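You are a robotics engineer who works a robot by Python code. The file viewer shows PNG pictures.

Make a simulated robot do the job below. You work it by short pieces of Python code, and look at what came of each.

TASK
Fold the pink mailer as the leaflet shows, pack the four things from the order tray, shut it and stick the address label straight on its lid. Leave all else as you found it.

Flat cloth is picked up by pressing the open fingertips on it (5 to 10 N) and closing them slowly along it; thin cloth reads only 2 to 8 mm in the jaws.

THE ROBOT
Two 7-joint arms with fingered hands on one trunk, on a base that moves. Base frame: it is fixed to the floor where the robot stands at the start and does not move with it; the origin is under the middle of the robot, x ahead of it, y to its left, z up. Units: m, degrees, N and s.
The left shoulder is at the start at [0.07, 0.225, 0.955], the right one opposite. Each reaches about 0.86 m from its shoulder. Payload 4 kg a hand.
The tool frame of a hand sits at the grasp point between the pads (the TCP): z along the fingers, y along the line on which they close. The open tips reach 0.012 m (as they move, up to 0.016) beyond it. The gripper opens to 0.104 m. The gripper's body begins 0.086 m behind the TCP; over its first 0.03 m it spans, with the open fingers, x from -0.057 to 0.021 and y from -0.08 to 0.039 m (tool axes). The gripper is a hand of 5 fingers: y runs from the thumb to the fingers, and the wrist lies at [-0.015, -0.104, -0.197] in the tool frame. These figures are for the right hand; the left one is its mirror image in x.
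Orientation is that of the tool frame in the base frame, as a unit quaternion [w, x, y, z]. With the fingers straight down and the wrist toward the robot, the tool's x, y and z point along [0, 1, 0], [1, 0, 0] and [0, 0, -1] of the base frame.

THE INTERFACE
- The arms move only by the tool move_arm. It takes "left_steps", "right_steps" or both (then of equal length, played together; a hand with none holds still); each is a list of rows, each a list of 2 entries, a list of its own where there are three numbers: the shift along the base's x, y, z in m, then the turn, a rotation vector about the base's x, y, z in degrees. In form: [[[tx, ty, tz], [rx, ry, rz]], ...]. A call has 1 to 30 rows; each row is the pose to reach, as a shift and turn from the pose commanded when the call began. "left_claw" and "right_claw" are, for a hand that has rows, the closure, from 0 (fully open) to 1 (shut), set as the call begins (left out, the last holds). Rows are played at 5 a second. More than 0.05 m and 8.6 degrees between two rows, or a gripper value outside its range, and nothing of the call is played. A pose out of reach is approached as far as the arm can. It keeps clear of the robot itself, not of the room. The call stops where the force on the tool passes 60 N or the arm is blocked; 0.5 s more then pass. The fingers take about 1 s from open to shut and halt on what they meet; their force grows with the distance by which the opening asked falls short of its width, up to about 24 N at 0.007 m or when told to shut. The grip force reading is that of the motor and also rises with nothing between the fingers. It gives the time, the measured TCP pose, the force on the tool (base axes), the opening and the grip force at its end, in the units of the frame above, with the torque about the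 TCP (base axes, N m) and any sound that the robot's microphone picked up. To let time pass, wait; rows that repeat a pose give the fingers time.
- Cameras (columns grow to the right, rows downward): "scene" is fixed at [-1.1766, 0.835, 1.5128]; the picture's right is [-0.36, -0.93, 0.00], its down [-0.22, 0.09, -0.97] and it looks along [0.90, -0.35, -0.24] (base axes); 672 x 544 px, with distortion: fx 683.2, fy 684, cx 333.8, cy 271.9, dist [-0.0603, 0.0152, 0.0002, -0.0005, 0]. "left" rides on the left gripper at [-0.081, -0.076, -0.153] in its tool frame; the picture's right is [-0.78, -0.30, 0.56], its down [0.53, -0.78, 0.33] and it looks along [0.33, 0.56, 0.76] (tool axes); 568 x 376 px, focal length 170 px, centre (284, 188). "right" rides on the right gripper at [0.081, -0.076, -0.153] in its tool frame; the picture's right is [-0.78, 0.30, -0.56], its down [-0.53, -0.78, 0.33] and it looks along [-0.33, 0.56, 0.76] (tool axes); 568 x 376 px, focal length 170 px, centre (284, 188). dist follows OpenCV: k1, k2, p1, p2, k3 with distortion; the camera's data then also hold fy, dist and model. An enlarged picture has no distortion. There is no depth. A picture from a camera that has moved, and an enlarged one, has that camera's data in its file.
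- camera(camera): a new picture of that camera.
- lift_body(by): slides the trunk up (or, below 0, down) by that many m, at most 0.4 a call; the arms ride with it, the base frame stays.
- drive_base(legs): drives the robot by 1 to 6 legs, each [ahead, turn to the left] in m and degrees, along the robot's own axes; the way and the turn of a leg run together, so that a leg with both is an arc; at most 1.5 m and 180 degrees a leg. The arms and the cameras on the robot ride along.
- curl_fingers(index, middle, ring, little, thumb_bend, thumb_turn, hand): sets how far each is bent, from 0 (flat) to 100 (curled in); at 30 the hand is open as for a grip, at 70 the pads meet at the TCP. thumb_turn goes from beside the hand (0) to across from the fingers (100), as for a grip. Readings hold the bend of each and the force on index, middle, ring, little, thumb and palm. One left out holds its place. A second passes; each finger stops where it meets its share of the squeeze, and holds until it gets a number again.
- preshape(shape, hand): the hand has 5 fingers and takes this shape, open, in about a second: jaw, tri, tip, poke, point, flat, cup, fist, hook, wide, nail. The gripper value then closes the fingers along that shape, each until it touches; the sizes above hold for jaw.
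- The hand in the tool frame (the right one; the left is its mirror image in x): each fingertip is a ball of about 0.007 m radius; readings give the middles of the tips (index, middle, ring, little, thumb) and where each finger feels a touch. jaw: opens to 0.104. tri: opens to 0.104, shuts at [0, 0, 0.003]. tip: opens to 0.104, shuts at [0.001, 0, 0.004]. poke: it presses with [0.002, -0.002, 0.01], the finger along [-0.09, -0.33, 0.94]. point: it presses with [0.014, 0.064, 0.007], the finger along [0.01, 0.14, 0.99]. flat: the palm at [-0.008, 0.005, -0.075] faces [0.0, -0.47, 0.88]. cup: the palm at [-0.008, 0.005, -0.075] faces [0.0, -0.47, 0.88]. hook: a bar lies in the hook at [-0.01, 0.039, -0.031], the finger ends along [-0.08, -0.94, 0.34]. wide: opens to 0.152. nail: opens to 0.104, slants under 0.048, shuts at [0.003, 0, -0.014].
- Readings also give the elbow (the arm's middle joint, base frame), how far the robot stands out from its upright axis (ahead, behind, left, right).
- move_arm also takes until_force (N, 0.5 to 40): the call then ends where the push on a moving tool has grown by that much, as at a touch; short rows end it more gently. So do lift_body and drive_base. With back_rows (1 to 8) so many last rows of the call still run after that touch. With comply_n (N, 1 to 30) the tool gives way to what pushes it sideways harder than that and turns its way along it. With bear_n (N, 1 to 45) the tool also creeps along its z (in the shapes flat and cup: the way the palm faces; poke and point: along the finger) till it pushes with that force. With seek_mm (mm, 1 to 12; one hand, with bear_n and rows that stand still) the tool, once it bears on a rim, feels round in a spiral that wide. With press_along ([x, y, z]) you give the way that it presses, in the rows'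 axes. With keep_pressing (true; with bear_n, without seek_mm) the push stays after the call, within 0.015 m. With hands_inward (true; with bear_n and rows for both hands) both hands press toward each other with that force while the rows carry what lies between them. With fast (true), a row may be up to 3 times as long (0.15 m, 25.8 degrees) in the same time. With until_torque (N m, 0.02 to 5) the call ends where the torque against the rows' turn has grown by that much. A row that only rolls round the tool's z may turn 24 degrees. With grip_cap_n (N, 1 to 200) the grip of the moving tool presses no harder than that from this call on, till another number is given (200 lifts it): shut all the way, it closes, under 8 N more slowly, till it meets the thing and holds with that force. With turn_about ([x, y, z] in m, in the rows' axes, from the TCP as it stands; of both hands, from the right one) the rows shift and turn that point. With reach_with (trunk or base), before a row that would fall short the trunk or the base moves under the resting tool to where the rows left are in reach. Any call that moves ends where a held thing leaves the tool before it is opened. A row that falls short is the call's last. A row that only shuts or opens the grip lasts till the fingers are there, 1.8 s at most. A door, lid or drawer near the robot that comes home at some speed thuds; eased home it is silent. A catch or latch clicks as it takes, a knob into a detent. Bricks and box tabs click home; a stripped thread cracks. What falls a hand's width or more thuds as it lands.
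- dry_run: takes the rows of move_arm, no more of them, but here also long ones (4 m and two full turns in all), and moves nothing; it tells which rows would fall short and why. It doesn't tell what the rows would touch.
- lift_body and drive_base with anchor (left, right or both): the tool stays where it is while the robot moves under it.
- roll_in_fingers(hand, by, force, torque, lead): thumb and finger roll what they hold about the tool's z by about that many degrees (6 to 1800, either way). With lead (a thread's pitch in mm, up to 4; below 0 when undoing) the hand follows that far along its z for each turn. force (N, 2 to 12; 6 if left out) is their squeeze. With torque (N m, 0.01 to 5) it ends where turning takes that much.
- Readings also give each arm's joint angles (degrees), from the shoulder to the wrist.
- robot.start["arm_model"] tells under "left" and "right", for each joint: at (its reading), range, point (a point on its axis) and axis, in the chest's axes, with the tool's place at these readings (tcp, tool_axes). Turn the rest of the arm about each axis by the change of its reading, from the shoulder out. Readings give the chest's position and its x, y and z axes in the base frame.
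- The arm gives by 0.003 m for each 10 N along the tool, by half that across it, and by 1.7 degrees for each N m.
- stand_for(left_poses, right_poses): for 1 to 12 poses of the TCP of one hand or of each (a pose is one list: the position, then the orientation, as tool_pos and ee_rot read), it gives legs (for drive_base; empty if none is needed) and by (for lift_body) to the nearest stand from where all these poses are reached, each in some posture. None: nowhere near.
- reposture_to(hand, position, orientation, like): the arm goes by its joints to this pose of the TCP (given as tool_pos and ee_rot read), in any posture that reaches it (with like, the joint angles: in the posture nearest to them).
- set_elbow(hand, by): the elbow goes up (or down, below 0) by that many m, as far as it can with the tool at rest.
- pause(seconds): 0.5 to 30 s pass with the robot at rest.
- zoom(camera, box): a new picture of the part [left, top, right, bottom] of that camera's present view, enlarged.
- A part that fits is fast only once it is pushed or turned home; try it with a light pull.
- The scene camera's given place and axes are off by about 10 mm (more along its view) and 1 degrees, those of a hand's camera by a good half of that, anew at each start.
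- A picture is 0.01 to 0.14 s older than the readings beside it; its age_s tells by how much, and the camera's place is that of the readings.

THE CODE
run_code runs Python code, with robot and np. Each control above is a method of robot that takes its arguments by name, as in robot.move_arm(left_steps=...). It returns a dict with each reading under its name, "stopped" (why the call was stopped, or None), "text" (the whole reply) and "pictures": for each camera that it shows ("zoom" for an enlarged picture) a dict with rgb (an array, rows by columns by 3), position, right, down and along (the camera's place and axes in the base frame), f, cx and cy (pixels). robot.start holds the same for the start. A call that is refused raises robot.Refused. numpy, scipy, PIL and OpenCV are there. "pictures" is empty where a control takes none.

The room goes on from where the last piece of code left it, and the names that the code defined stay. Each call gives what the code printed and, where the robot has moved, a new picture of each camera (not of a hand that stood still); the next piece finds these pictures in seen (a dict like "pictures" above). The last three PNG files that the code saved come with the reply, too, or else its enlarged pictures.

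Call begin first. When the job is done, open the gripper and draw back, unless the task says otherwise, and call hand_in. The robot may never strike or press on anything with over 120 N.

Request:
begin()

```text
The code runs in /workdir/runs/start0.
time: 0.0
left_tool_pos: [0.4966, 0.1939, 0.9455]
left_ee_rot: [0.001, 0.707, 0.707, 0.0]
left_contact_force: [0.7, -1.4, -0.4]
left_ft_torque: [0.04, 0.0, 0.01]
left_width: 0.104
left_gripper_force: 0.1
left_shape: jaw
left_bend: [30.0, 30.0, 30.0, 30.0, 30.0, 97.0]
left_finger forces: [0.0, 0.0, 0.0, 0.1, 0.1, 0.0]
left_fingertips: [[-0.0051, 0.0581, 0.0036], [0.0109, 0.0589, 0.0044], [0.0276, 0.0605, -0.0008], [0.0427, 0.0566, -0.0184], [-0.0002, -0.0589, 0.0012]]
left_joint angles: [82.6, 41.4, -42.4, 116.2, 65.5, -115.2, 55.5]
left_elbow: [0.3266, 0.4355, 0.9379]
right_tool_pos: [0.4436, -0.2857, 1.0273]
right_ee_rot: [0.0, 0.707, 0.707, 0.0]
right_contact_force: [-0.1, 0.8, -0.3]
right_ft_torque: [-0.02, 0.03, -0.01]
right_width: 0.1035
right_gripper_force: 0.1
right_shape: jaw
right_bend: [30.0, 30.0, 30.0, 30.0, 30.0, 97.0]
right_finger forces: [0.1, 0.0, 0.1, 0.0, 0.0, 0.1]
right_fingertips: [[0.0061, 0.0581, 0.0033], [-0.0111, 0.0596, 0.0047], [-0.0283, 0.0585, 0.0003], [-0.0427, 0.0572, -0.0192], [0.0001, -0.0592, 0.0014]]
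right_joint angles: [99.2, 57.6, -44.4, 112.6, 84.1, -115.2, 47.8]
right_elbow: [0.254, -0.4965, 0.9984]
trunk travel left (down, up): [-0.45, 0.49]
robot x, y, heading: [0.0013, -0.0018, -0.1]
stands out: [0.572, 0.27, 0.512, 0.576]
chest position: [0.0, -0.0002, 0.9554]
chest axes: [[1.0, 0.0, -0.0002], [0.0, 1.0, 0.0], [0.0002, 0.0, 1.0]]
at 0 s; pictures: scene, right, left
```

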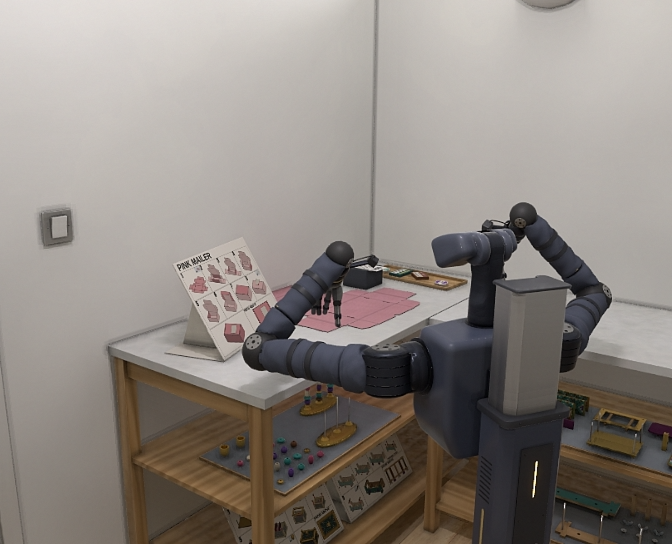

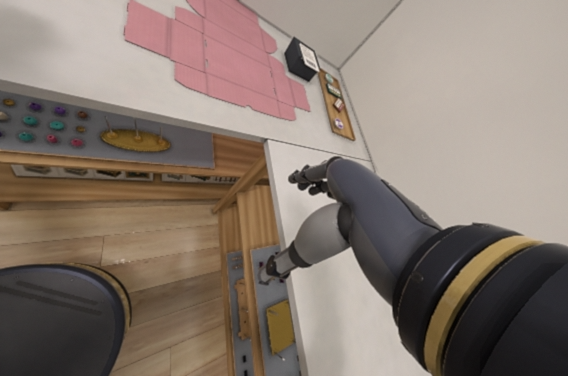

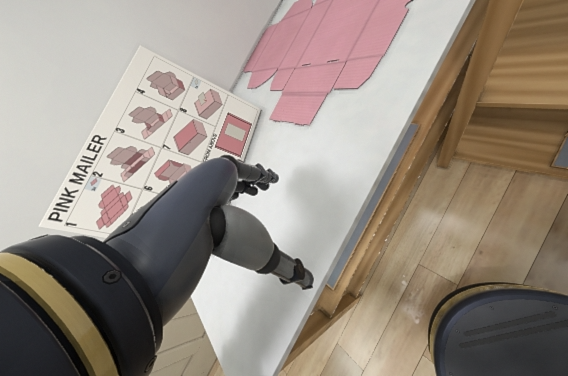

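```python
print(robot.start.keys())
for k,v in robot.start['pictures'].items():
    print(k,{a:b for a,b in v.items() if a!='rgb'})
from PIL import Image
def save(p,name,s=1):
    im=Image.fromarray(np.asarray(p['rgb']).astype(np.uint8))
    if s!=1: im=im.resize((int(im.width*s),int(im.height*s)),Image.LANCZOS)
    im.save(name)
r=robot.zoom(camera='scene',box=[165,230,295,365]); save(r['pictures']['zoom'],'a.png')
r=robot.zoom(camera='scene',box=[280,240,480,350]); save(r['pictures']['zoom'],'b.png')
r=robot.zoom(camera='left',box=[30,35,275,245]); save(r['pictures']['zoom'],'c.png')
print(robot.start['arm_model'])
```

```text
dict_keys(['stopped', 'text', 'time', 'left_tool_pos', 'left_ee_rot', 'left_contact_force', 'left_ft_torque', 'left_width', 'left_gripper_force', 'left_shape', 'left_bend', 'left_finger forces', 'left_fingertips', 'left_joint angles', 'left_elbow', 'right_tool_pos', 'right_ee_rot', 'right_contact_force', 'right_ft_torque', 'right_width', 'right_gripper_force', 'right_shape', 'right_bend', 'right_finger forces', 'right_fingertips', 'right_joint angles', 'right_elbow', 'trunk travel left (down, up)', 'robot x, y, heading', 'stands out', 'chest position', 'chest axes', 'pictures', 'arm_model'])
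scene {'position': array([-1.1766,  0.835 ,  1.5128]), 'right': array([-0.363 , -0.9318,  0.    ]), 'down': array([-0.2236,  0.0871, -0.9708]), 'along': array([ 0.9045, -0.3524, -0.24  ]), 'f': 683.2, 'cx': 333.8, 'cy': 271.9, 'fy': 684.0, 'dist': array([-0.0603,  0.0152,  0.0002, -0.0005,  0.    ]), 'model': 'radial', 'age_s': 0.027}
right {'position': array([ 0.3662, -0.2053,  1.1817]), 'right': array([ 0.2958, -0.7761,  0.5569]), 'down': array([-0.7767, -0.5348, -0.3327]), 'along': array([ 0.5561, -0.3341, -0.761 ]), 'f': 169.8, 'cx': 284.0, 'cy': 188.0, 'age_s': 0.019}
left {'position': array([0.4199, 0.1137, 1.0982]), 'right': array([-0.2955, -0.7764, -0.5566]), 'down': array([-0.7768,  0.5344, -0.3331]), 'along': array([ 0.5561,  0.334 , -0.761 ]), 'f': 169.8, 'cx': 284.0, 'cy': 188.0, 'age_s': 0.026}
{'left': {'at': [82.64, 41.42, -42.42, 116.22, 65.53, -115.17, 55.52], 'range': [[-66.0, 170.0], [-23.0, 147.0], [-147.0, 147.0], [2.0, 144.0], [-164.0, 164.0], [-115.0, 115.0], [-172.0, 172.0]], 'point': [[0.0699, 0.155, 0.0001], [0.0699, 0.225, 0.0001], [0.1435, 0.2905, -0.0094], [0.326, 0.4333, -0.0181], [0.3593, 0.3666, 0.0504], [0.3916, 0.2094, 0.187], [0.4247, 0.2094, 0.1431]], 'axis': [[0.0, -1.0, 0.0], [0.1279, 0.0, 0.9918], [-0.7437, -0.6616, 0.0959], [0.3981, -0.5535, -0.7315], [-0.1532, 0.7461, -0.648], [-0.6583, -0.5661, -0.4962], [-0.6019, 0.0, 0.7986]], 'slides': [False, False, False, False, False, False, False], 'tcp': [0.4961, 0.1944, -0.0102], 'tool_axes': [[0.0, 1.0, 0.0001], [1.0, 0.0, 0.0001], [0.0001, 0.0001, -1.0]]}, 'right': {'at': [99.2, 57.62, -44.4, 112.62, 84.07, -115.17, 47.82], 'range': [[-66.0, 170.0], [-23.0, 147.0], [-147.0, 147.0], [2.0, 144.0], [-164.0, 164.0], [-115.0, 115.0], [-172.0, 172.0]], 'point': [[0.0699, -0.155, 0.0001], [0.0699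, -0.225, 0.0001], [0.1222, -0.3086, 0.0086], [0.2537, -0.4962, 0.0444], [0.2898, -0.4423, 0.1221], [0.3382, -0.301, 0.2707], [0.3713, -0.301, 0.2268]], 'axis': [[0.0, -1.0, 0.0], [0.16, 0.0, -0.9871], [0.5286, -0.8445, 0.0857], [-0.7075, -0.3826, 0.5941], [0.2296, 0.6707, 0.7053], [0.5917, -0.6716, 0.446], [0.6018, -0.0001, -0.7987]], 'slides': [False, False, False, False, False, False, False], 'tcp': [0.4427, -0.286, 0.0735], 'tool_axes': [[0.0001, 1.0, -0.0001], [1.0, -0.0001, 0.0], [0.0, -0.0001, -1.0]]}}
at 0 s; pictures: a.png, b.png, c.png
```

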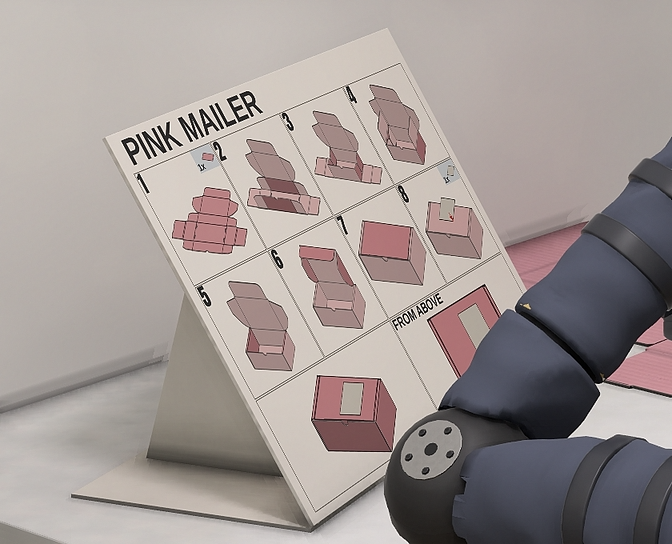

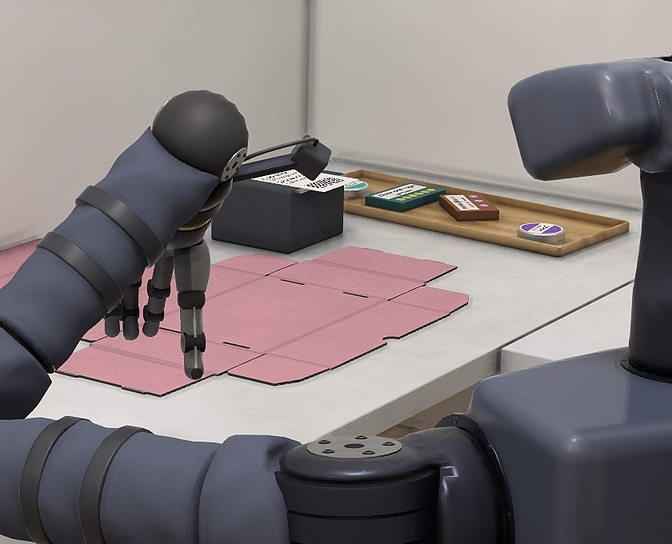

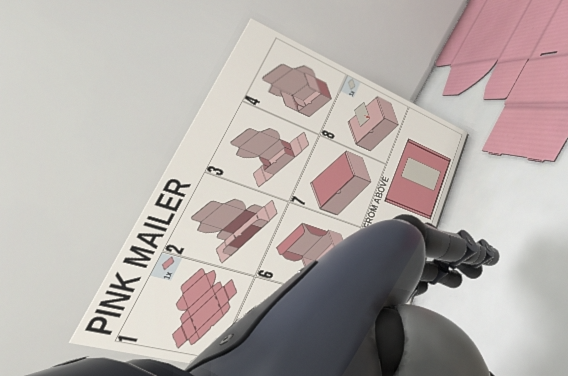

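```python
r=robot.zoom(camera='scene',box=[185,252,235,292]); save(r['pictures']['zoom'],'a.png')
r=robot.zoom(camera='scene',box=[215,240,265,280]); save(r['pictures']['zoom'],'b.png')
r=robot.zoom(camera='scene',box=[200,272,270,328]); save(r['pictures']['zoom'],'c.png')
```

```text
at 0 s; pictures: a.png, b.png, c.png
```

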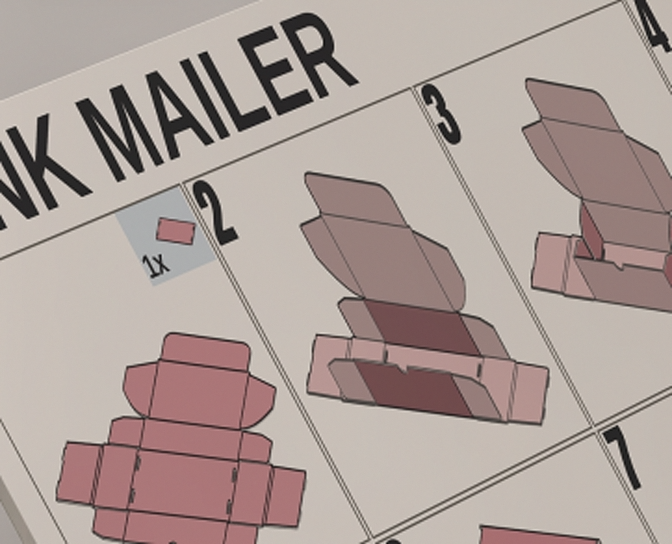

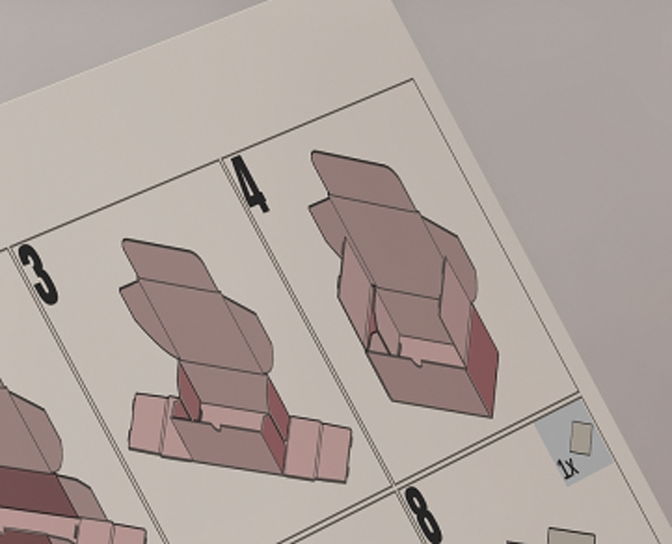

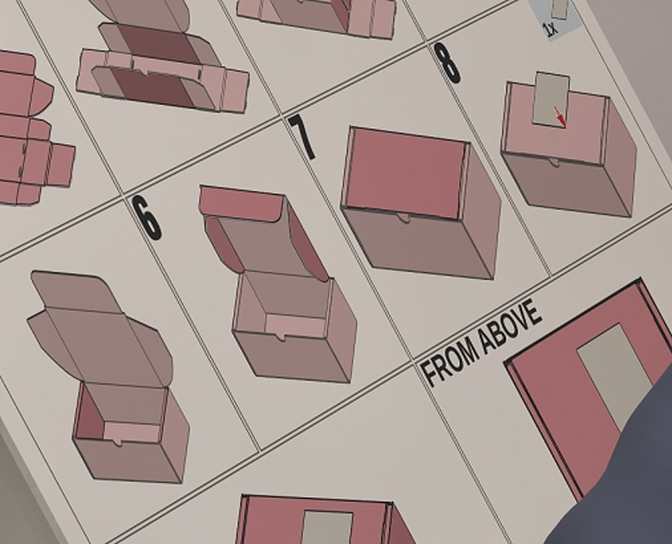

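```python
r=robot.zoom(camera='left',box=[85,135,185,235]); save(r['pictures']['zoom'],'a.png',1.5)
r=robot.zoom(camera='left',box=[115,60,215,150]); save(r['pictures']['zoom'],'b.png',1.5)
r=robot.zoom(camera='right',box=[110,0,370,150]); save(r['pictures']['zoom'],'c.png',1.5)
```

```text
at 0 s; pictures: a.png, b.png, c.png
```

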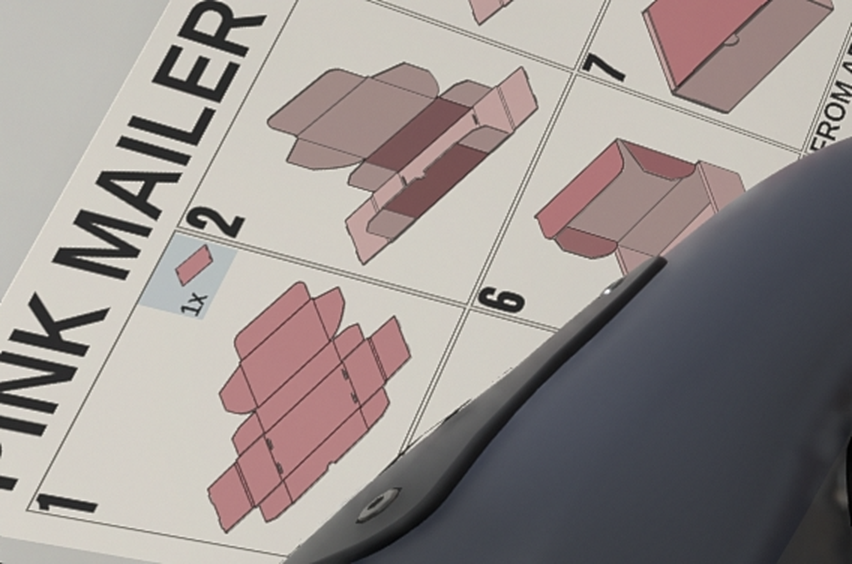

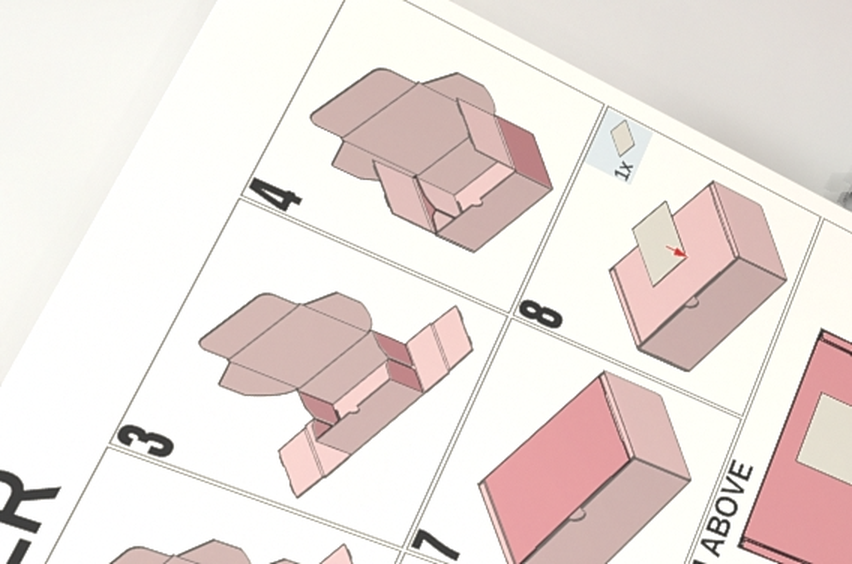

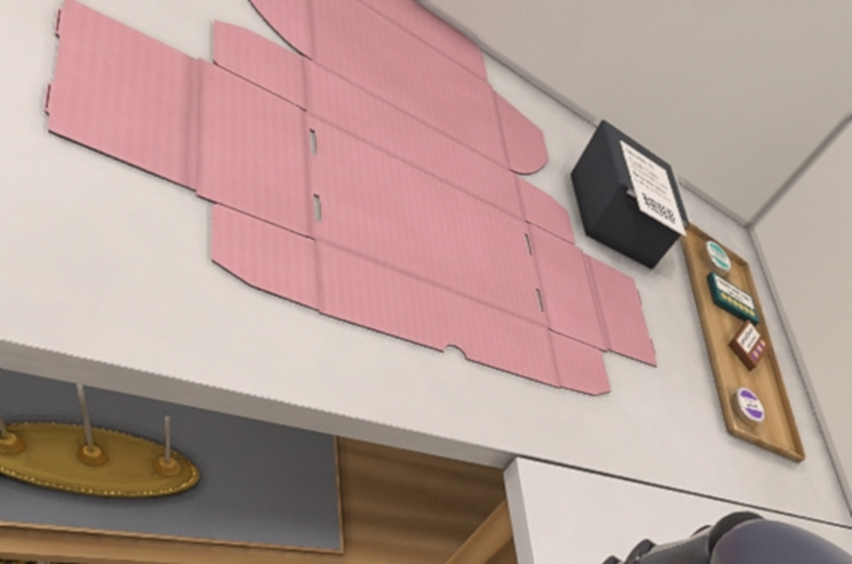

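```python
import cv2, json, pickle
from scipy.spatial.transform import Rotation as Rot
np.set_printoptions(precision=4,suppress=True)
def ray(p,u,v):
    if 'dist' in p and p.get('dist') is not None and np.any(p['dist']):
        K=np.array([[p['f'],0,p['cx']],[0,p.get('fy',p['f']),p['cy']],[0,0,1]])
        x,y=cv2.undistortPoints(np.array([[[u,v]]],float),K,np.array(p['dist'],float))[0,0]
    else:
        x=(u-p['cx'])/p['f']; y=(v-p['cy'])/p.get('fy',p['f'])
    d=np.array(p['along'])+x*np.array(p['right'])+y*np.array(p['down'])
    return np.array(p['position']),d/np.linalg.norm(d)
def onz(p,u,v,z):
    o,d=ray(p,u,v); return o+d*(z-o[2])/d[2]
def proj(p,P):
    P=np.atleast_2d(P)-np.array(p['position'])
    z=P@np.array(p['along']); x=P@np.array(p['right'])/z; y=P@np.array(p['down'])/z
    if 'dist' in p and p.get('dist') is not None and np.any(p['dist']):
        k1,k2,p1,p2,k3=p['dist']; r2=x*x+y*y; s=1+k1*r2+k2*r2**2+k3*r2**3
        x,y=x*s+2*p1*x*y+p2*(r2+2*x*x),y*s+p1*(r2+2*y*y)+2*p2*x*y
    u=p['cx']+p['f']*x; v=p['cy']+p.get('fy',p['f'])*y
    u=np.where(z>0,u,-1e4); v=np.where(z>0,v,-1e4)
    return np.stack([u,v],1)
def tri(*obs):
    A=np.zeros((3,3)); b=np.zeros(3); R=[]
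    for p,u,v in obs:
        o,d=ray(p,u,v); M=np.eye(3)-np.outer(d,d); A+=M; b+=M@o; R.append((o,M))
    X=np.linalg.solve(A,b)
    return X,[float(np.linalg.norm(M@(X-o))) for o,M in R]
def ortho(p,z,x0,x1,y0,y1,res=0.001,grid=0.05):
    xs=np.arange(x1,x0,-res); ys=np.arange(y1,y0,-res)
    Y,X=np.meshgrid(ys,xs)
    uv=proj(p,np.stack([X.ravel(),Y.ravel(),np.full(X.size,z)],1)).astype(np.float32)
    im=cv2.remap(np.ascontiguousarray(p['rgb']).astype(np.uint8),uv[:,0].reshape(X.shape),uv[:,1].reshape(X.shape),cv2.INTER_CUBIC)
    if grid:
        for x in np.arange(np.ceil(x0/grid)*grid,x1,grid):
            r=int(round((x1-x)/res)); cv2.line(im,(0,r),(8,r),(255,0,0),1); cv2.putText(im,'%.2f'%x,(10,r+4),0,0.35,(255,0,0),1)
            for y in np.arange(np.ceil(y0/grid)*grid,y1,grid):
                c=int(round((y1-y)/res)); cv2.circle(im,(c,r),1,(0,0,255),-1)
        for y in np.arange(np.ceil(y0/grid)*grid,y1,grid):
            c=int(round((y1-y)/res)); cv2.line(im,(c,0),(c,8),(255,0,0),1); cv2.putText(im,'%.2f'%y,(c-15,20),0,0.35,(255,0,0),1)
    return im
def sv(im,name): Image.fromarray(im).save(name)
S=robot.start['pictures']
print(tri((S['left'],308,126),(S['right'],125,40),(S['scene'],280+160/3.36,240+(396-87)/3.36 if 0 else 240+396/4.945)))
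zs=robot.zoom(camera='scene',box=[280,240,480,350])['pictures']['zoom']
zr=robot.zoom(camera='right',box=[110,0,370,150])['pictures']['zoom']
print({a:b for a,b in zs.items() if a!='rgb'})
print(tri((S['left'],308,126),(zr,48/1.5,132/1.5),(zs,160,396)))
print(tri((zr,656/1.5,365/1.5),(zs,458,267)))
print(tri((zr,609/1.5,393/1.5),(zs,468,303)))
```

```text
(array([0.7127, 0.1145, 0.8402]), [0.010558860028018627, 0.01904524653553764, 0.01850020130342839])
{'position': array([-1.1766,  0.835 ,  1.5128]), 'right': array([-0.363 , -0.9318,  0.    ]), 'down': array([-0.2236,  0.0871, -0.9708]), 'along': array([ 0.9045, -0.3524, -0.24  ]), 'f': 2288.6, 'cx': 180.3, 'cy': 194.2, 'age_s': 0.027}
(array([0.7252, 0.1185, 0.8155]), [0.008803271296282804, 0.006343007847541933, 0.003845642470444229])
(array([ 1.0192, -0.3531,  0.8185]), [0.0032418916493427816, 0.0032418916493427577])
(array([ 0.9299, -0.3179,  0.8048]), [0.003299794475970065, 0.003299794475969808])
at 0 s; pictures: 011_zoom.png, 012_zoom.png
```

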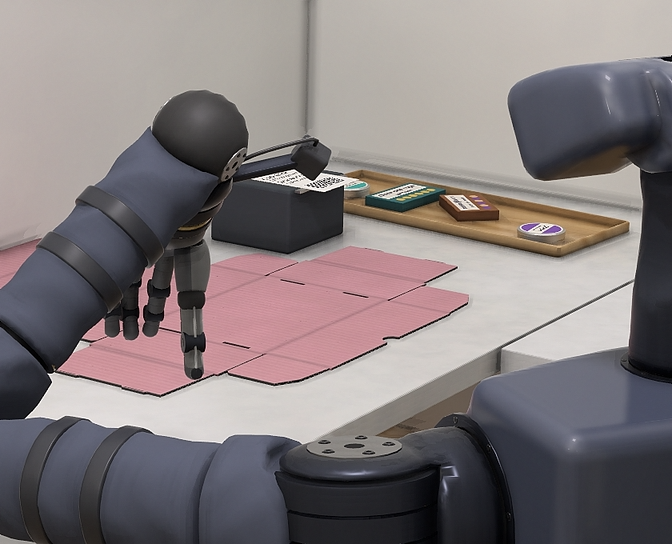

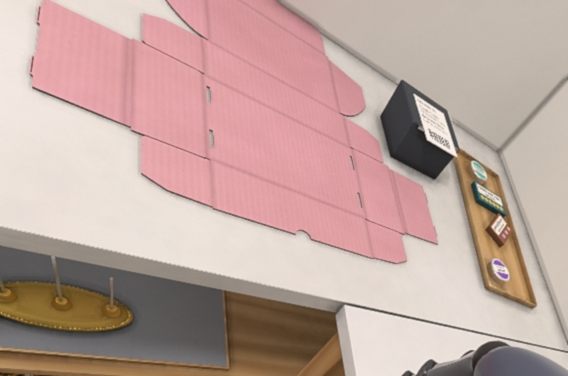

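```python
sv(ortho(S['right'],0.812,0.0,1.5,-0.9,0.8,0.002,0.1),'a.png')
sv(ortho(S['left'],0.812,0.0,1.5,-0.9,0.8,0.002,0.1),'b.png')
sv(ortho(S['scene'],0.812,0.0,1.5,-0.9,0.8,0.002,0.1),'c.png')
```

```text
at 0 s; pictures: a.png, b.png, c.png
```

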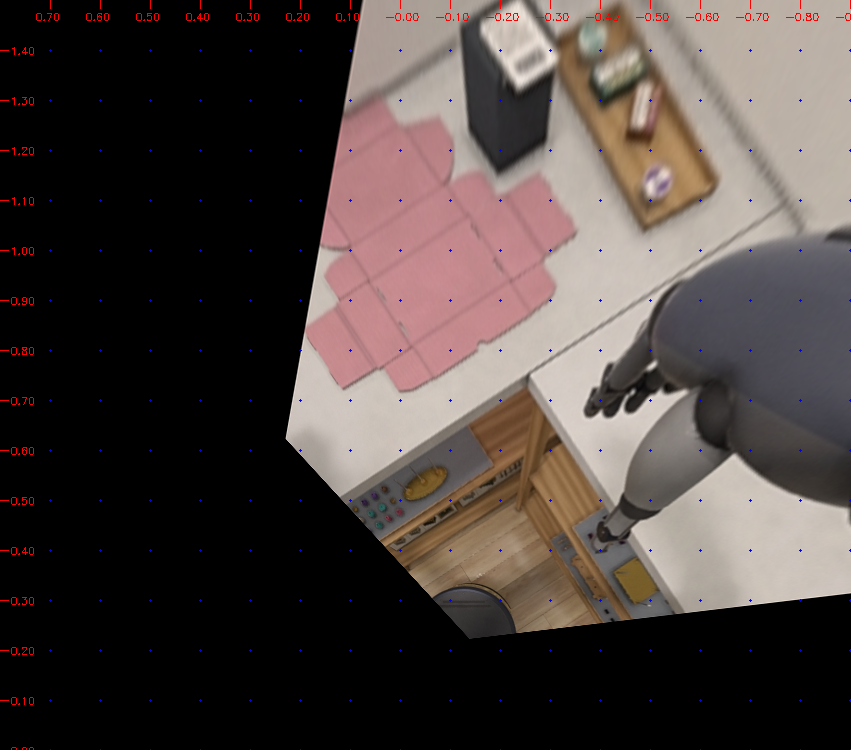

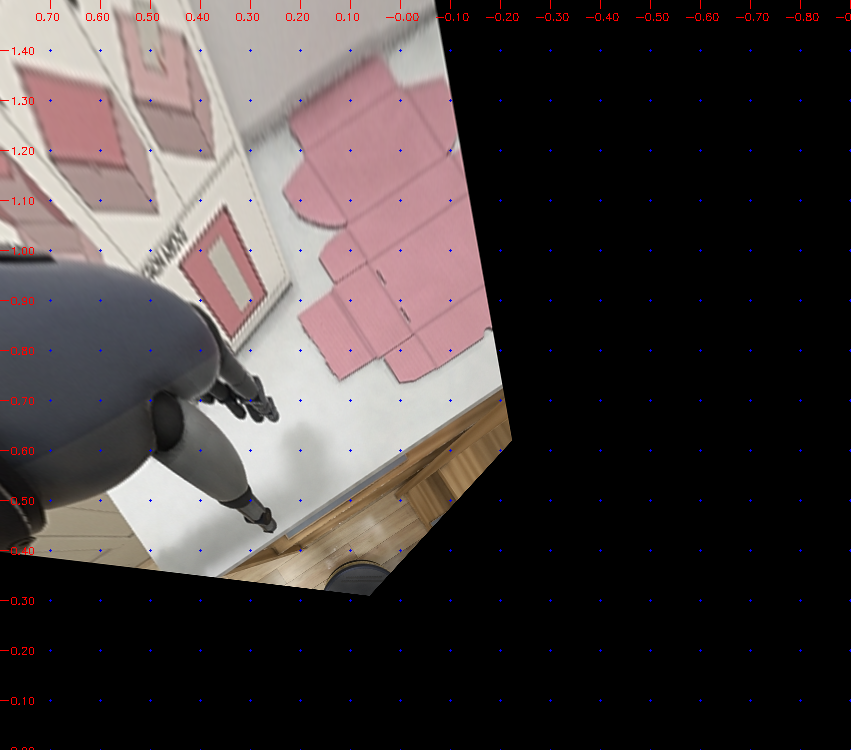

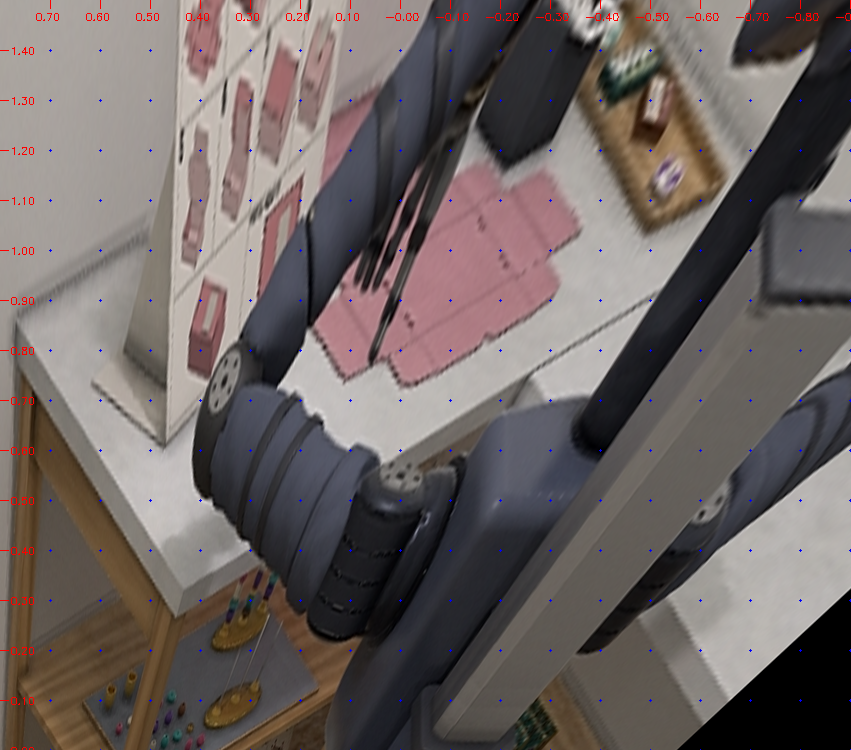

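```python
import time
ST={'r':robot.start}
def upd(r):
    if 'left_tool_pos' in r: ST['r']=r
    return r
def q2R(q): return Rot.from_quat([q[1],q[2],q[3],q[0]]).as_matrix()
def R2q(R):
    q=Rot.from_matrix(R).as_quat(); return [float(q[3]),float(q[0]),float(q[1]),float(q[2])]
def pose(h):
    r=ST['r']; return np.array(r[h+'_tool_pos'],float),q2R(r[h+'_ee_rot'])
r=upd(robot.lift_body(by=0.25))
print(r['text'])
for c in ['left','right']:
    p=robot.camera(camera=c)['pictures'][c]
    save(p,c+'.png',1.5)
```

```text
time: 3.6
left_tool_pos: [0.4955, 0.1949, 1.1939]
left_ee_rot: [0.0, 0.707, 0.707, -0.001]
left_contact_force: [0.2, 0.1, 0.0]
left_ft_torque: [-0.03, -0.01, 0.04]
left_width: 0.104
left_gripper_force: 0.1
left_shape: jaw
left_bend: [30.0, 30.0, 30.0, 30.0, 30.0, 97.0]
left_finger forces: [0.1, 0.0, 0.1, 0.0, 0.1, 0.0]
left_fingertips: [[-0.0051, 0.0581, 0.0036], [0.0109, 0.0589, 0.0044], [0.0276, 0.0605, -0.0008], [0.0427, 0.0566, -0.0184], [-0.0002, -0.0589, 0.0012]]
left_joint angles: [83.1, 41.4, -42.5, 115.9, 65.8, -115.3, 55.5]
left_elbow: [0.3268, 0.4373, 1.1866]
right_tool_pos: [0.4436, -0.2851, 1.2778]
right_ee_rot: [-0.001, 0.707, 0.707, 0.0]
right_contact_force: [-0.3, -0.4, 0.4]
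right_ft_torque: [0.0, 0.02, 0.02]
right_width: 0.1035
right_gripper_force: 0.1
right_shape: jaw
right_bend: [30.0, 30.0, 30.0, 30.0, 30.0, 97.0]
right_finger forces: [0.0, 0.0, 0.1, 0.0, 0.1, 0.0]
right_fingertips: [[0.0061, 0.0581, 0.0033], [-0.0111, 0.0596, 0.0047], [-0.0283, 0.0585, 0.0003], [-0.0427, 0.0572, -0.0192], [0.0001, -0.0592, 0.0014]]
right_joint angles: [99.7, 57.4, -44.5, 112.2, 84.2, -115.4, 47.7]
right_elbow: [0.2528, -0.4955, 1.2488]
trunk travel left (down, up): [-0.7, 0.24]
robot x, y, heading: [0.0013, -0.0018, -0.1]
stands out: [0.573, 0.27, 0.512, 0.576]
chest position: [0.0003, 0.0001, 1.2025]
chest axes: [[1.0, 0.0, -0.0004], [0.0, 1.0, 0.0001], [0.0004, -0.0001, 1.0]]
at 4 s; pictures: scene, right, left, left.png, right.png
```

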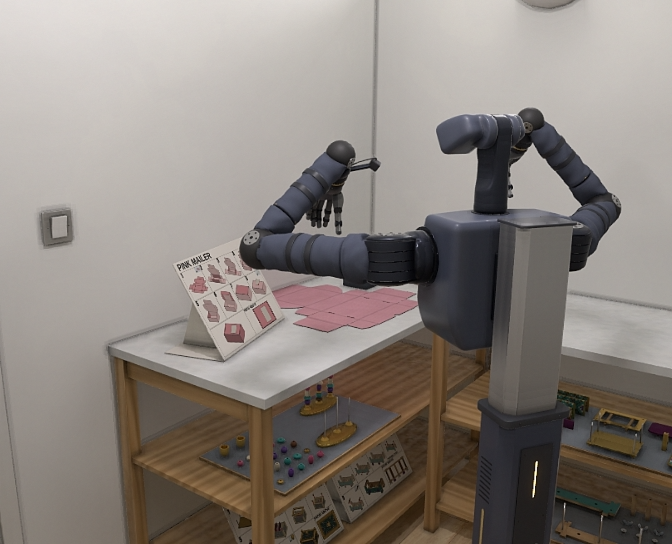

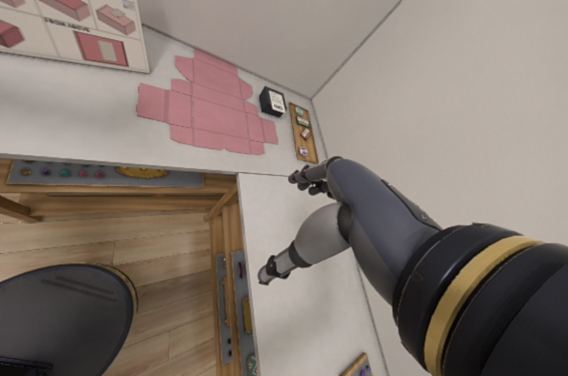

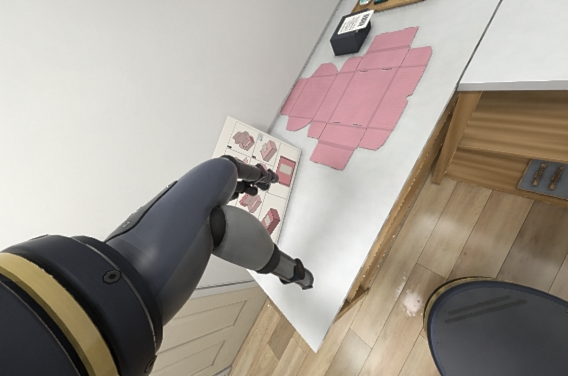

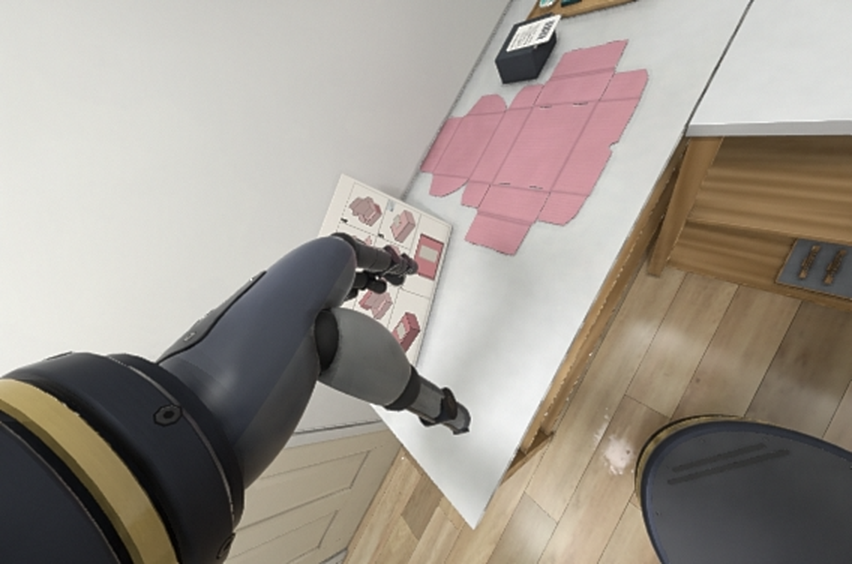

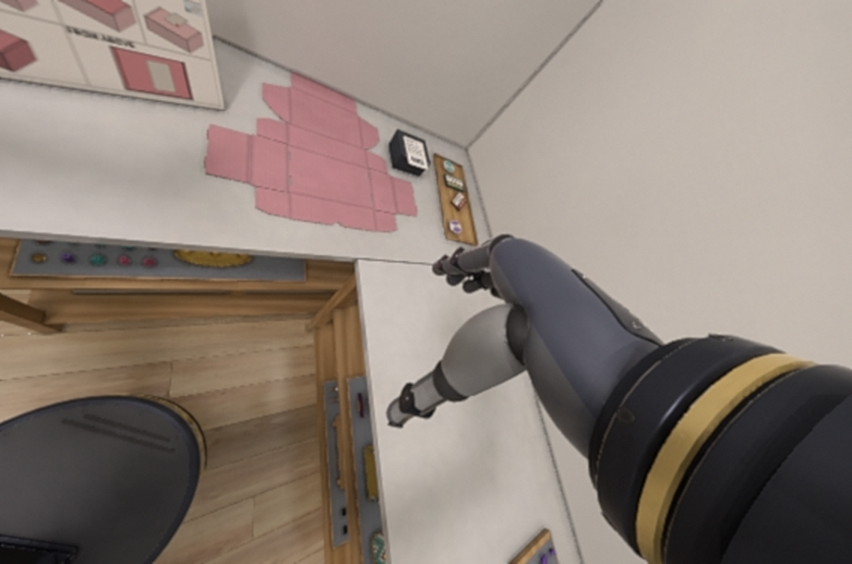

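```python
P1=dict(seen)
L,Rr=P1['left'],P1['right']
print('corner',tri((L,687/1.5,126/1.5),(Rr,356/1.5,260/1.5),(S['right'],265.5,140)))
print('table left front corner',tri((L,476/1.5,527/1.5),(P1['scene'],266,399)))
print('leg foot',tri((L,655/1.5,276/1.5),(Rr,308/1.5,328/1.5)))
for z in [0.15,0.2,0.25,0.3,0.35]:
    a=[onz(L,u/1.5,v/1.5,z) for u,v in [(638,480),(660,435),(730,418),(850,440),(655,550)]]
    b=[onz(Rr,u/1.5,v/1.5,z) for u,v in [(0,424),(110,396),(180,420),(200,470),(160,560)]]
    print(z,[round(float(np.hypot(*x[:2])),3) for x in a+b])
sv(np.hstack([ortho(L,0.25,-0.4,0.9,-0.7,0.6,0.002,0.1),ortho(Rr,0.25,-0.4,0.9,-0.7,0.6,0.002,0.1)]),'a.png')
sv(np.hstack([ortho(L,0.812,0.2,1.5,-0.7,0.6,0.002,0.1),ortho(Rr,0.812,0.2,1.5,-0.7,0.6,0.002,0.1)]),'b.png')
```

```text
corner (array([ 0.7581, -0.2588,  0.8038]), [0.010270467231417692, 0.006233643333288415, 0.0045276387193187])
table left front corner (array([0.3084, 0.4291, 0.8153]), [0.0038832275282854735, 0.0038832275282854023])
leg foot (array([ 0.7561, -0.3053, -0.0543]), [0.00596050754794503, 0.005960507547944763])
0.15 [0.267, 0.277, 0.284, 0.322, 0.262, 0.273, 0.263, 0.256, 0.272, 0.298]
0.2 [0.271, 0.284, 0.287, 0.313, 0.258, 0.262, 0.263, 0.262, 0.276, 0.291]
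0.25 [0.276, 0.291, 0.29, 0.305, 0.256, 0.251, 0.263, 0.269, 0.279, 0.284]
0.3 [0.281, 0.297, 0.293, 0.299, 0.254, 0.242, 0.265, 0.275, 0.283, 0.278]
0.35 [0.287, 0.304, 0.297, 0.293, 0.254, 0.235, 0.267, 0.281, 0.287, 0.274]
at 4 s; pictures: a.png, b.png
```

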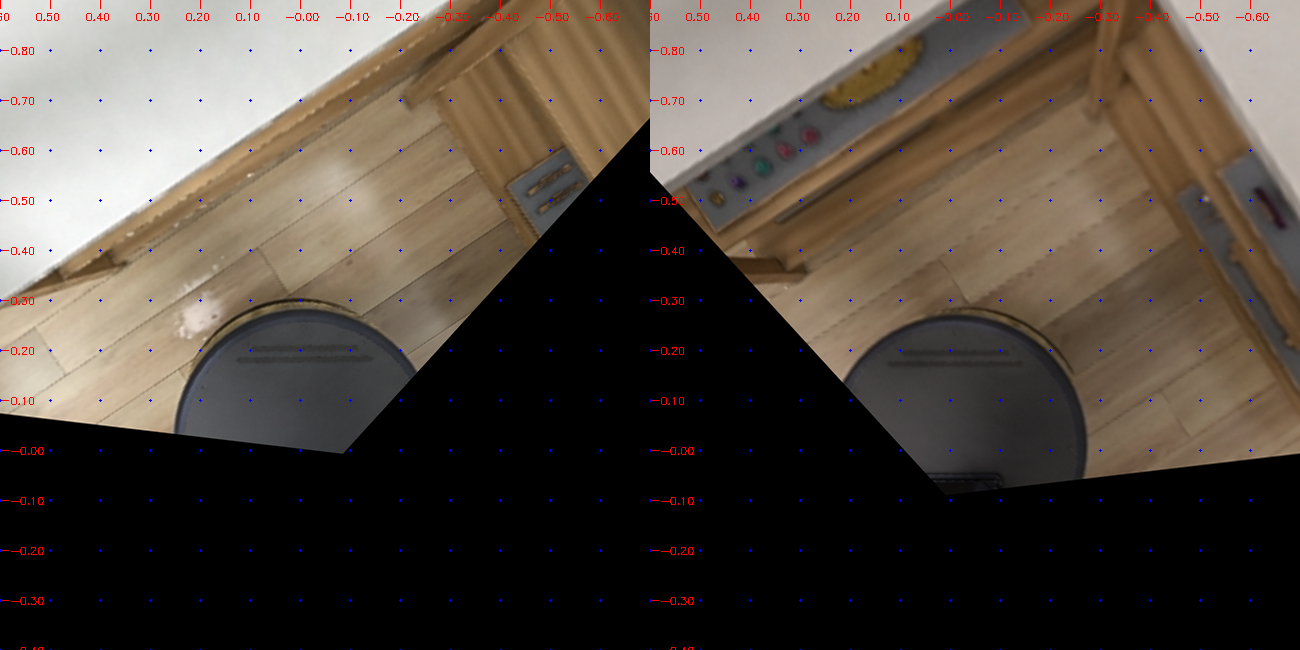

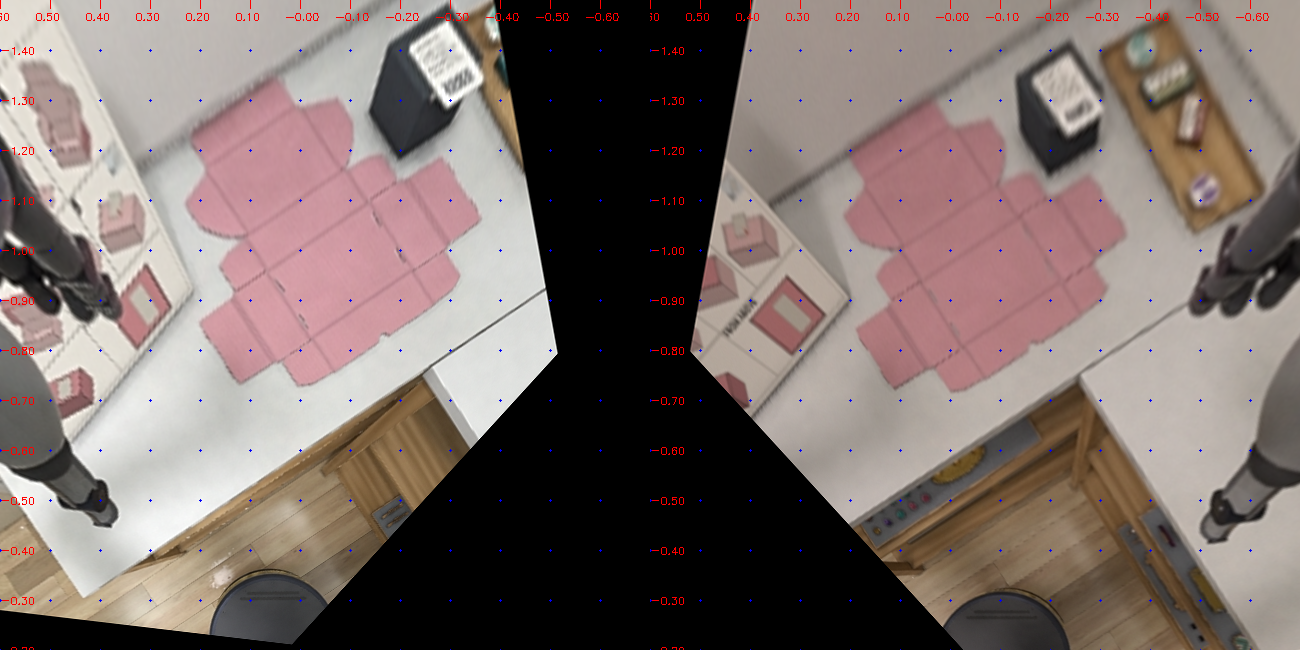

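```python
TH=np.radians(33.2)
def T2B(u,v): return np.array([u*np.cos(TH)-v*np.sin(TH),u*np.sin(TH)+v*np.cos(TH)])
def B2T(x,y): return np.array([x*np.cos(TH)+y*np.sin(TH),-x*np.sin(TH)+y*np.cos(TH)])
r=upd(robot.drive_base(legs=[[0,-26.7],[0.33,0]]))
print(r['stopped'],r['robot x, y, heading'],B2T(*r['robot x, y, heading'][:2]))
```

```text
None [0.2984, -0.1468, -25.9] [ 0.1693 -0.2862]
at 8 s; pictures: scene, right, left
```

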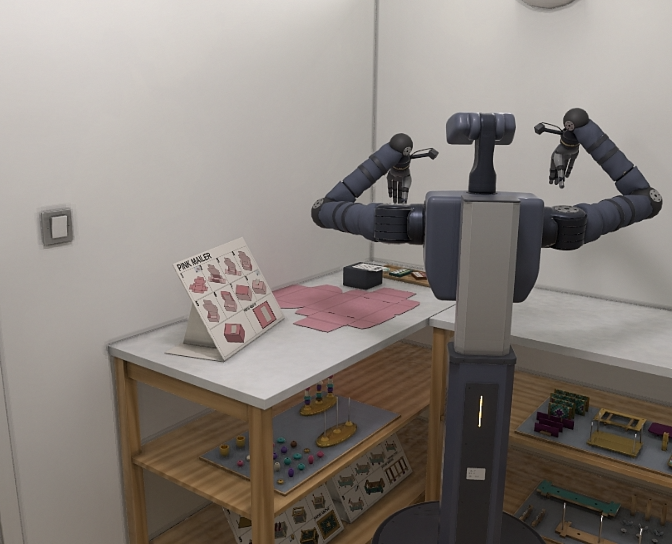

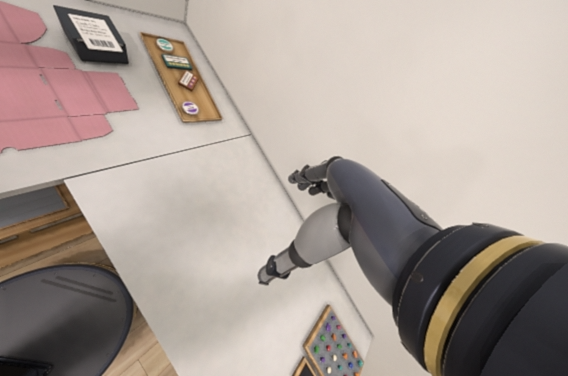

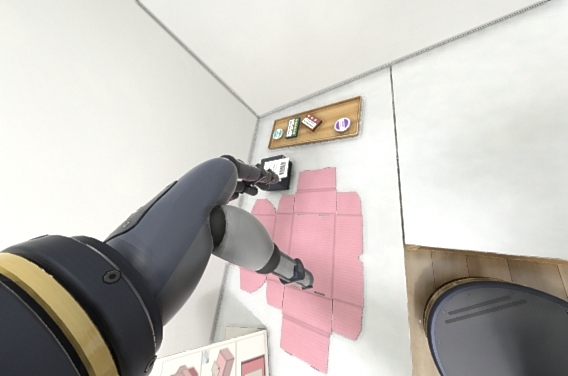

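```python
P2=dict(seen)
z1=robot.zoom(camera='right',box=[130,25,240,130])['pictures']['zoom']; save(z1,'a.png',1.5)
z2=robot.zoom(camera='right',box=[45,0,140,70])['pictures']['zoom']; save(z2,'b.png',1.5)
z3=robot.zoom(camera='left',box=[255,85,375,200])['pictures']['zoom']; save(z3,'c.png',1.5)
print(ST['r']['text'])
```

```text
time: 7.6
left_tool_pos: [0.8286, -0.1868, 1.1935]
left_ee_rot: [-0.001, 0.847, 0.532, 0.0]
left_contact_force: [-0.4, -0.8, -0.4]
left_ft_torque: [-0.01, 0.03, -0.01]
left_width: 0.104
left_gripper_force: 0.0
left_shape: jaw
left_bend: [30.0, 30.0, 30.0, 30.0, 30.0, 97.0]
left_finger forces: [0.0, 0.0, 0.0, 0.0, 0.0, 0.0]
left_fingertips: [[-0.0051, 0.0581, 0.0036], [0.0109, 0.0589, 0.0044], [0.0276, 0.0605, -0.0008], [0.0427, 0.0566, -0.0184], [-0.0002, -0.0589, 0.0012]]
left_joint angles: [83.2, 41.3, -42.5, 115.9, 65.8, -115.3, 55.5]
left_elbow: [0.7777, 0.1022, 1.1857]
right_tool_pos: [0.5703, -0.5963, 1.277]
right_ee_rot: [-0.001, 0.847, 0.531, -0.001]
right_contact_force: [-0.7, 0.4, -0.1]
right_ft_torque: [0.01, 0.02, -0.01]
right_width: 0.1035
right_gripper_force: 0.1
right_shape: jaw
right_bend: [30.0, 30.0, 30.0, 30.0, 30.0, 97.0]
right_finger forces: [0.1, 0.0, 0.0, 0.1, 0.0, 0.0]
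right_fingertips: [[0.0061, 0.0581, 0.0033], [-0.0111, 0.0596, 0.0047], [-0.0283, 0.0585, 0.0003], [-0.0427, 0.0572, -0.0192], [0.0001, -0.0592, 0.0014]]
right_joint angles: [99.8, 57.3, -44.5, 112.1, 84.2, -115.5, 47.7]
right_elbow: [0.3103, -0.6992, 1.2488]
trunk travel left (down, up): [-0.697, 0.243]
robot x, y, heading: [0.2984, -0.1468, -25.9]
stands out: [0.574, 0.27, 0.511, 0.575]
chest position: [0.2967, -0.1462, 1.2008]
chest axes: [[0.9005, -0.4349, -0.0011], [0.4349, 0.9005, 0.0], [0.001, -0.0005, 1.0]]
at 8 s; pictures: a.png, b.png, c.png
```

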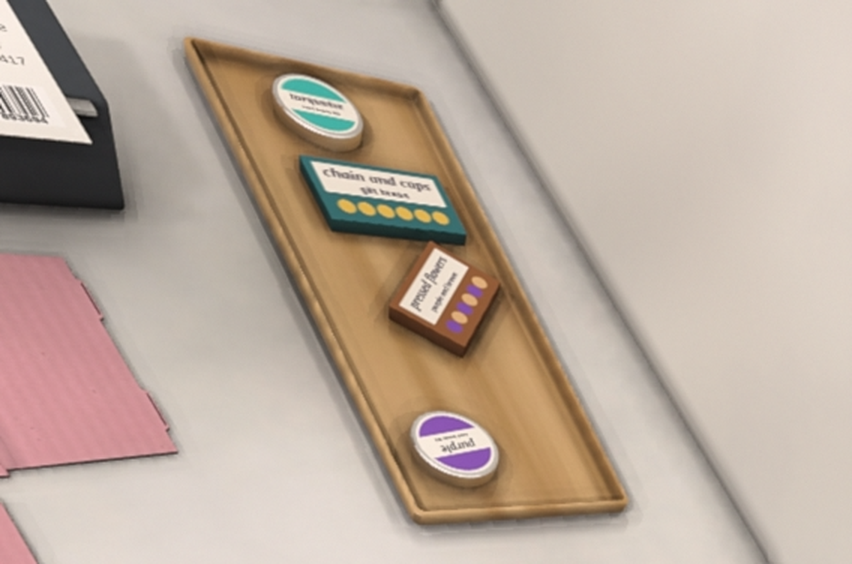

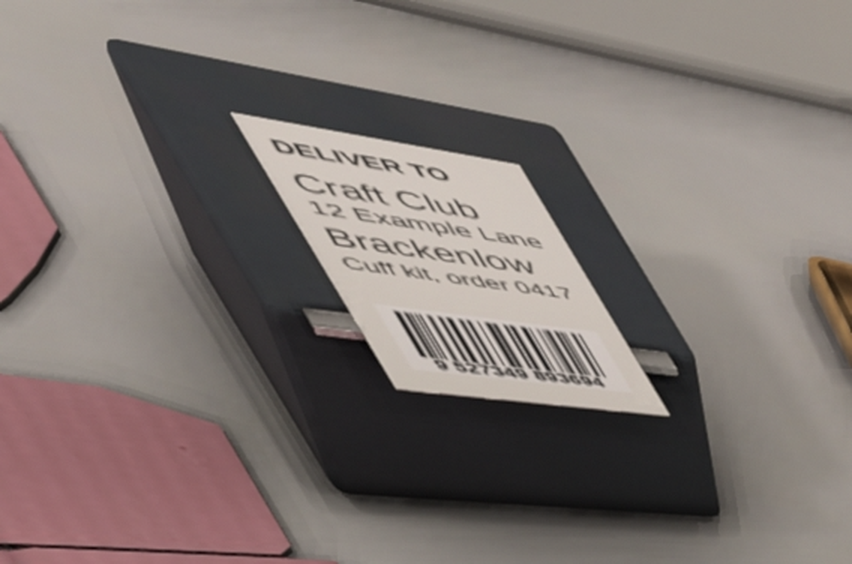

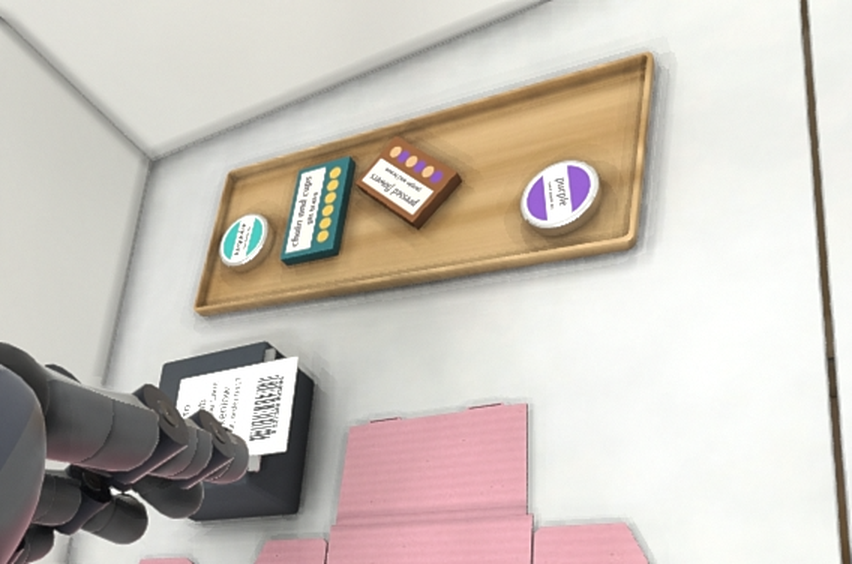

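```python
from scipy.optimize import least_squares
AM=robot.start['arm_model']
def rv(a,deg):
    a=np.array(a,float); return Rot.from_rotvec(a/np.linalg.norm(a)*np.radians(deg)).as_matrix()
def fk_chest(h,q):
    m=AM[h]; R=np.eye(3); t=np.zeros(3); pts=[]; axs=[]
    for i in range(7):
        p=np.array(m['point'][i]); a=np.array(m['axis'][i]); a=a/np.linalg.norm(a)
        pts.append(R@p+t); axs.append(R@a)
        th=np.radians(q[i]-m['at'][i]); K=np.array([[0,-a[2],a[1]],[a[2],0,-a[0]],[-a[1],a[0],0]])
        Ri=np.eye(3)+np.sin(th)*K+(1-np.cos(th))*K@K; ti=p-Ri@p
        t=R@ti+t; R=R@Ri
    return R@np.array(m['tcp'])+t, R@np.array(m['tool_axes']).T, np.array(pts), np.array(axs)
def chest():
    r=ST['r']; return np.array(r['chest position']),np.array(r['chest axes']).T
for h in ['left','right']:
    c,C=chest(); p,R,pts,ax=fk_chest(h,ST['r'][h+'_joint angles']); print(c+C@p,ST['r'][h+'_tool_pos'], np.linalg.norm(pts[3]-pts[1]),np.linalg.norm(pts[5]-pts[3]))
print(chest())
print(np.round(fk_chest('right',[0,0,0,0,0,0,0])[2],3),fk_chest('right',[0,0,0,0,0,0,0])[:2],np.round(fk_chest('right',[0,0,0,0,0,0,0])[3],2))
r=upd(robot.drive_base(legs=[[0.03,0],[0,36]]))
print(r['stopped'],r['robot x, y, heading'],B2T(*r['robot x, y, heading'][:2]))
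```

```text
[ 0.8279 -0.1871  1.1933] [0.8286, -0.1868, 1.1935] 0.33061660516071045 0.31064543765653313
[ 0.571  -0.5961  1.2773] [0.5703, -0.5963, 1.277] 0.33059698719728126 0.3105720185692552
(array([ 0.2967, -0.1462,  1.2008]), array([[ 0.9005,  0.4349,  0.001 ],
       [-0.4349,  0.9005, -0.0005],
       [-0.0011,  0.    ,  1.    ]]))
[[ 0.07  -0.155  0.   ]
 [ 0.07  -0.225  0.   ]
 [ 0.07  -0.225 -0.099]
 [ 0.09  -0.225 -0.33 ]
 [ 0.07  -0.225 -0.429]
 [ 0.07  -0.225 -0.64 ]
 [ 0.07  -0.225 -0.695]] (array([ 0.0349, -0.21  , -0.8602]), array([[-0.0001,  0.7988, -0.6016],
       [ 1.    ,  0.0002, -0.    ],
       [ 0.0001, -0.6016, -0.7988]])) [[ 0. -1.  0.]
 [-1.  0. -0.]
 [ 0. -0. -1.]
 [ 0. -1. -0.]
 [ 0.  0. -1.]
 [ 0. -1. -0.]
 [ 0.  0. -1.]]
None [0.3187, -0.1569, 10.0] [ 0.1808 -0.3058]
at 10 s; pictures: scene, right, left
```

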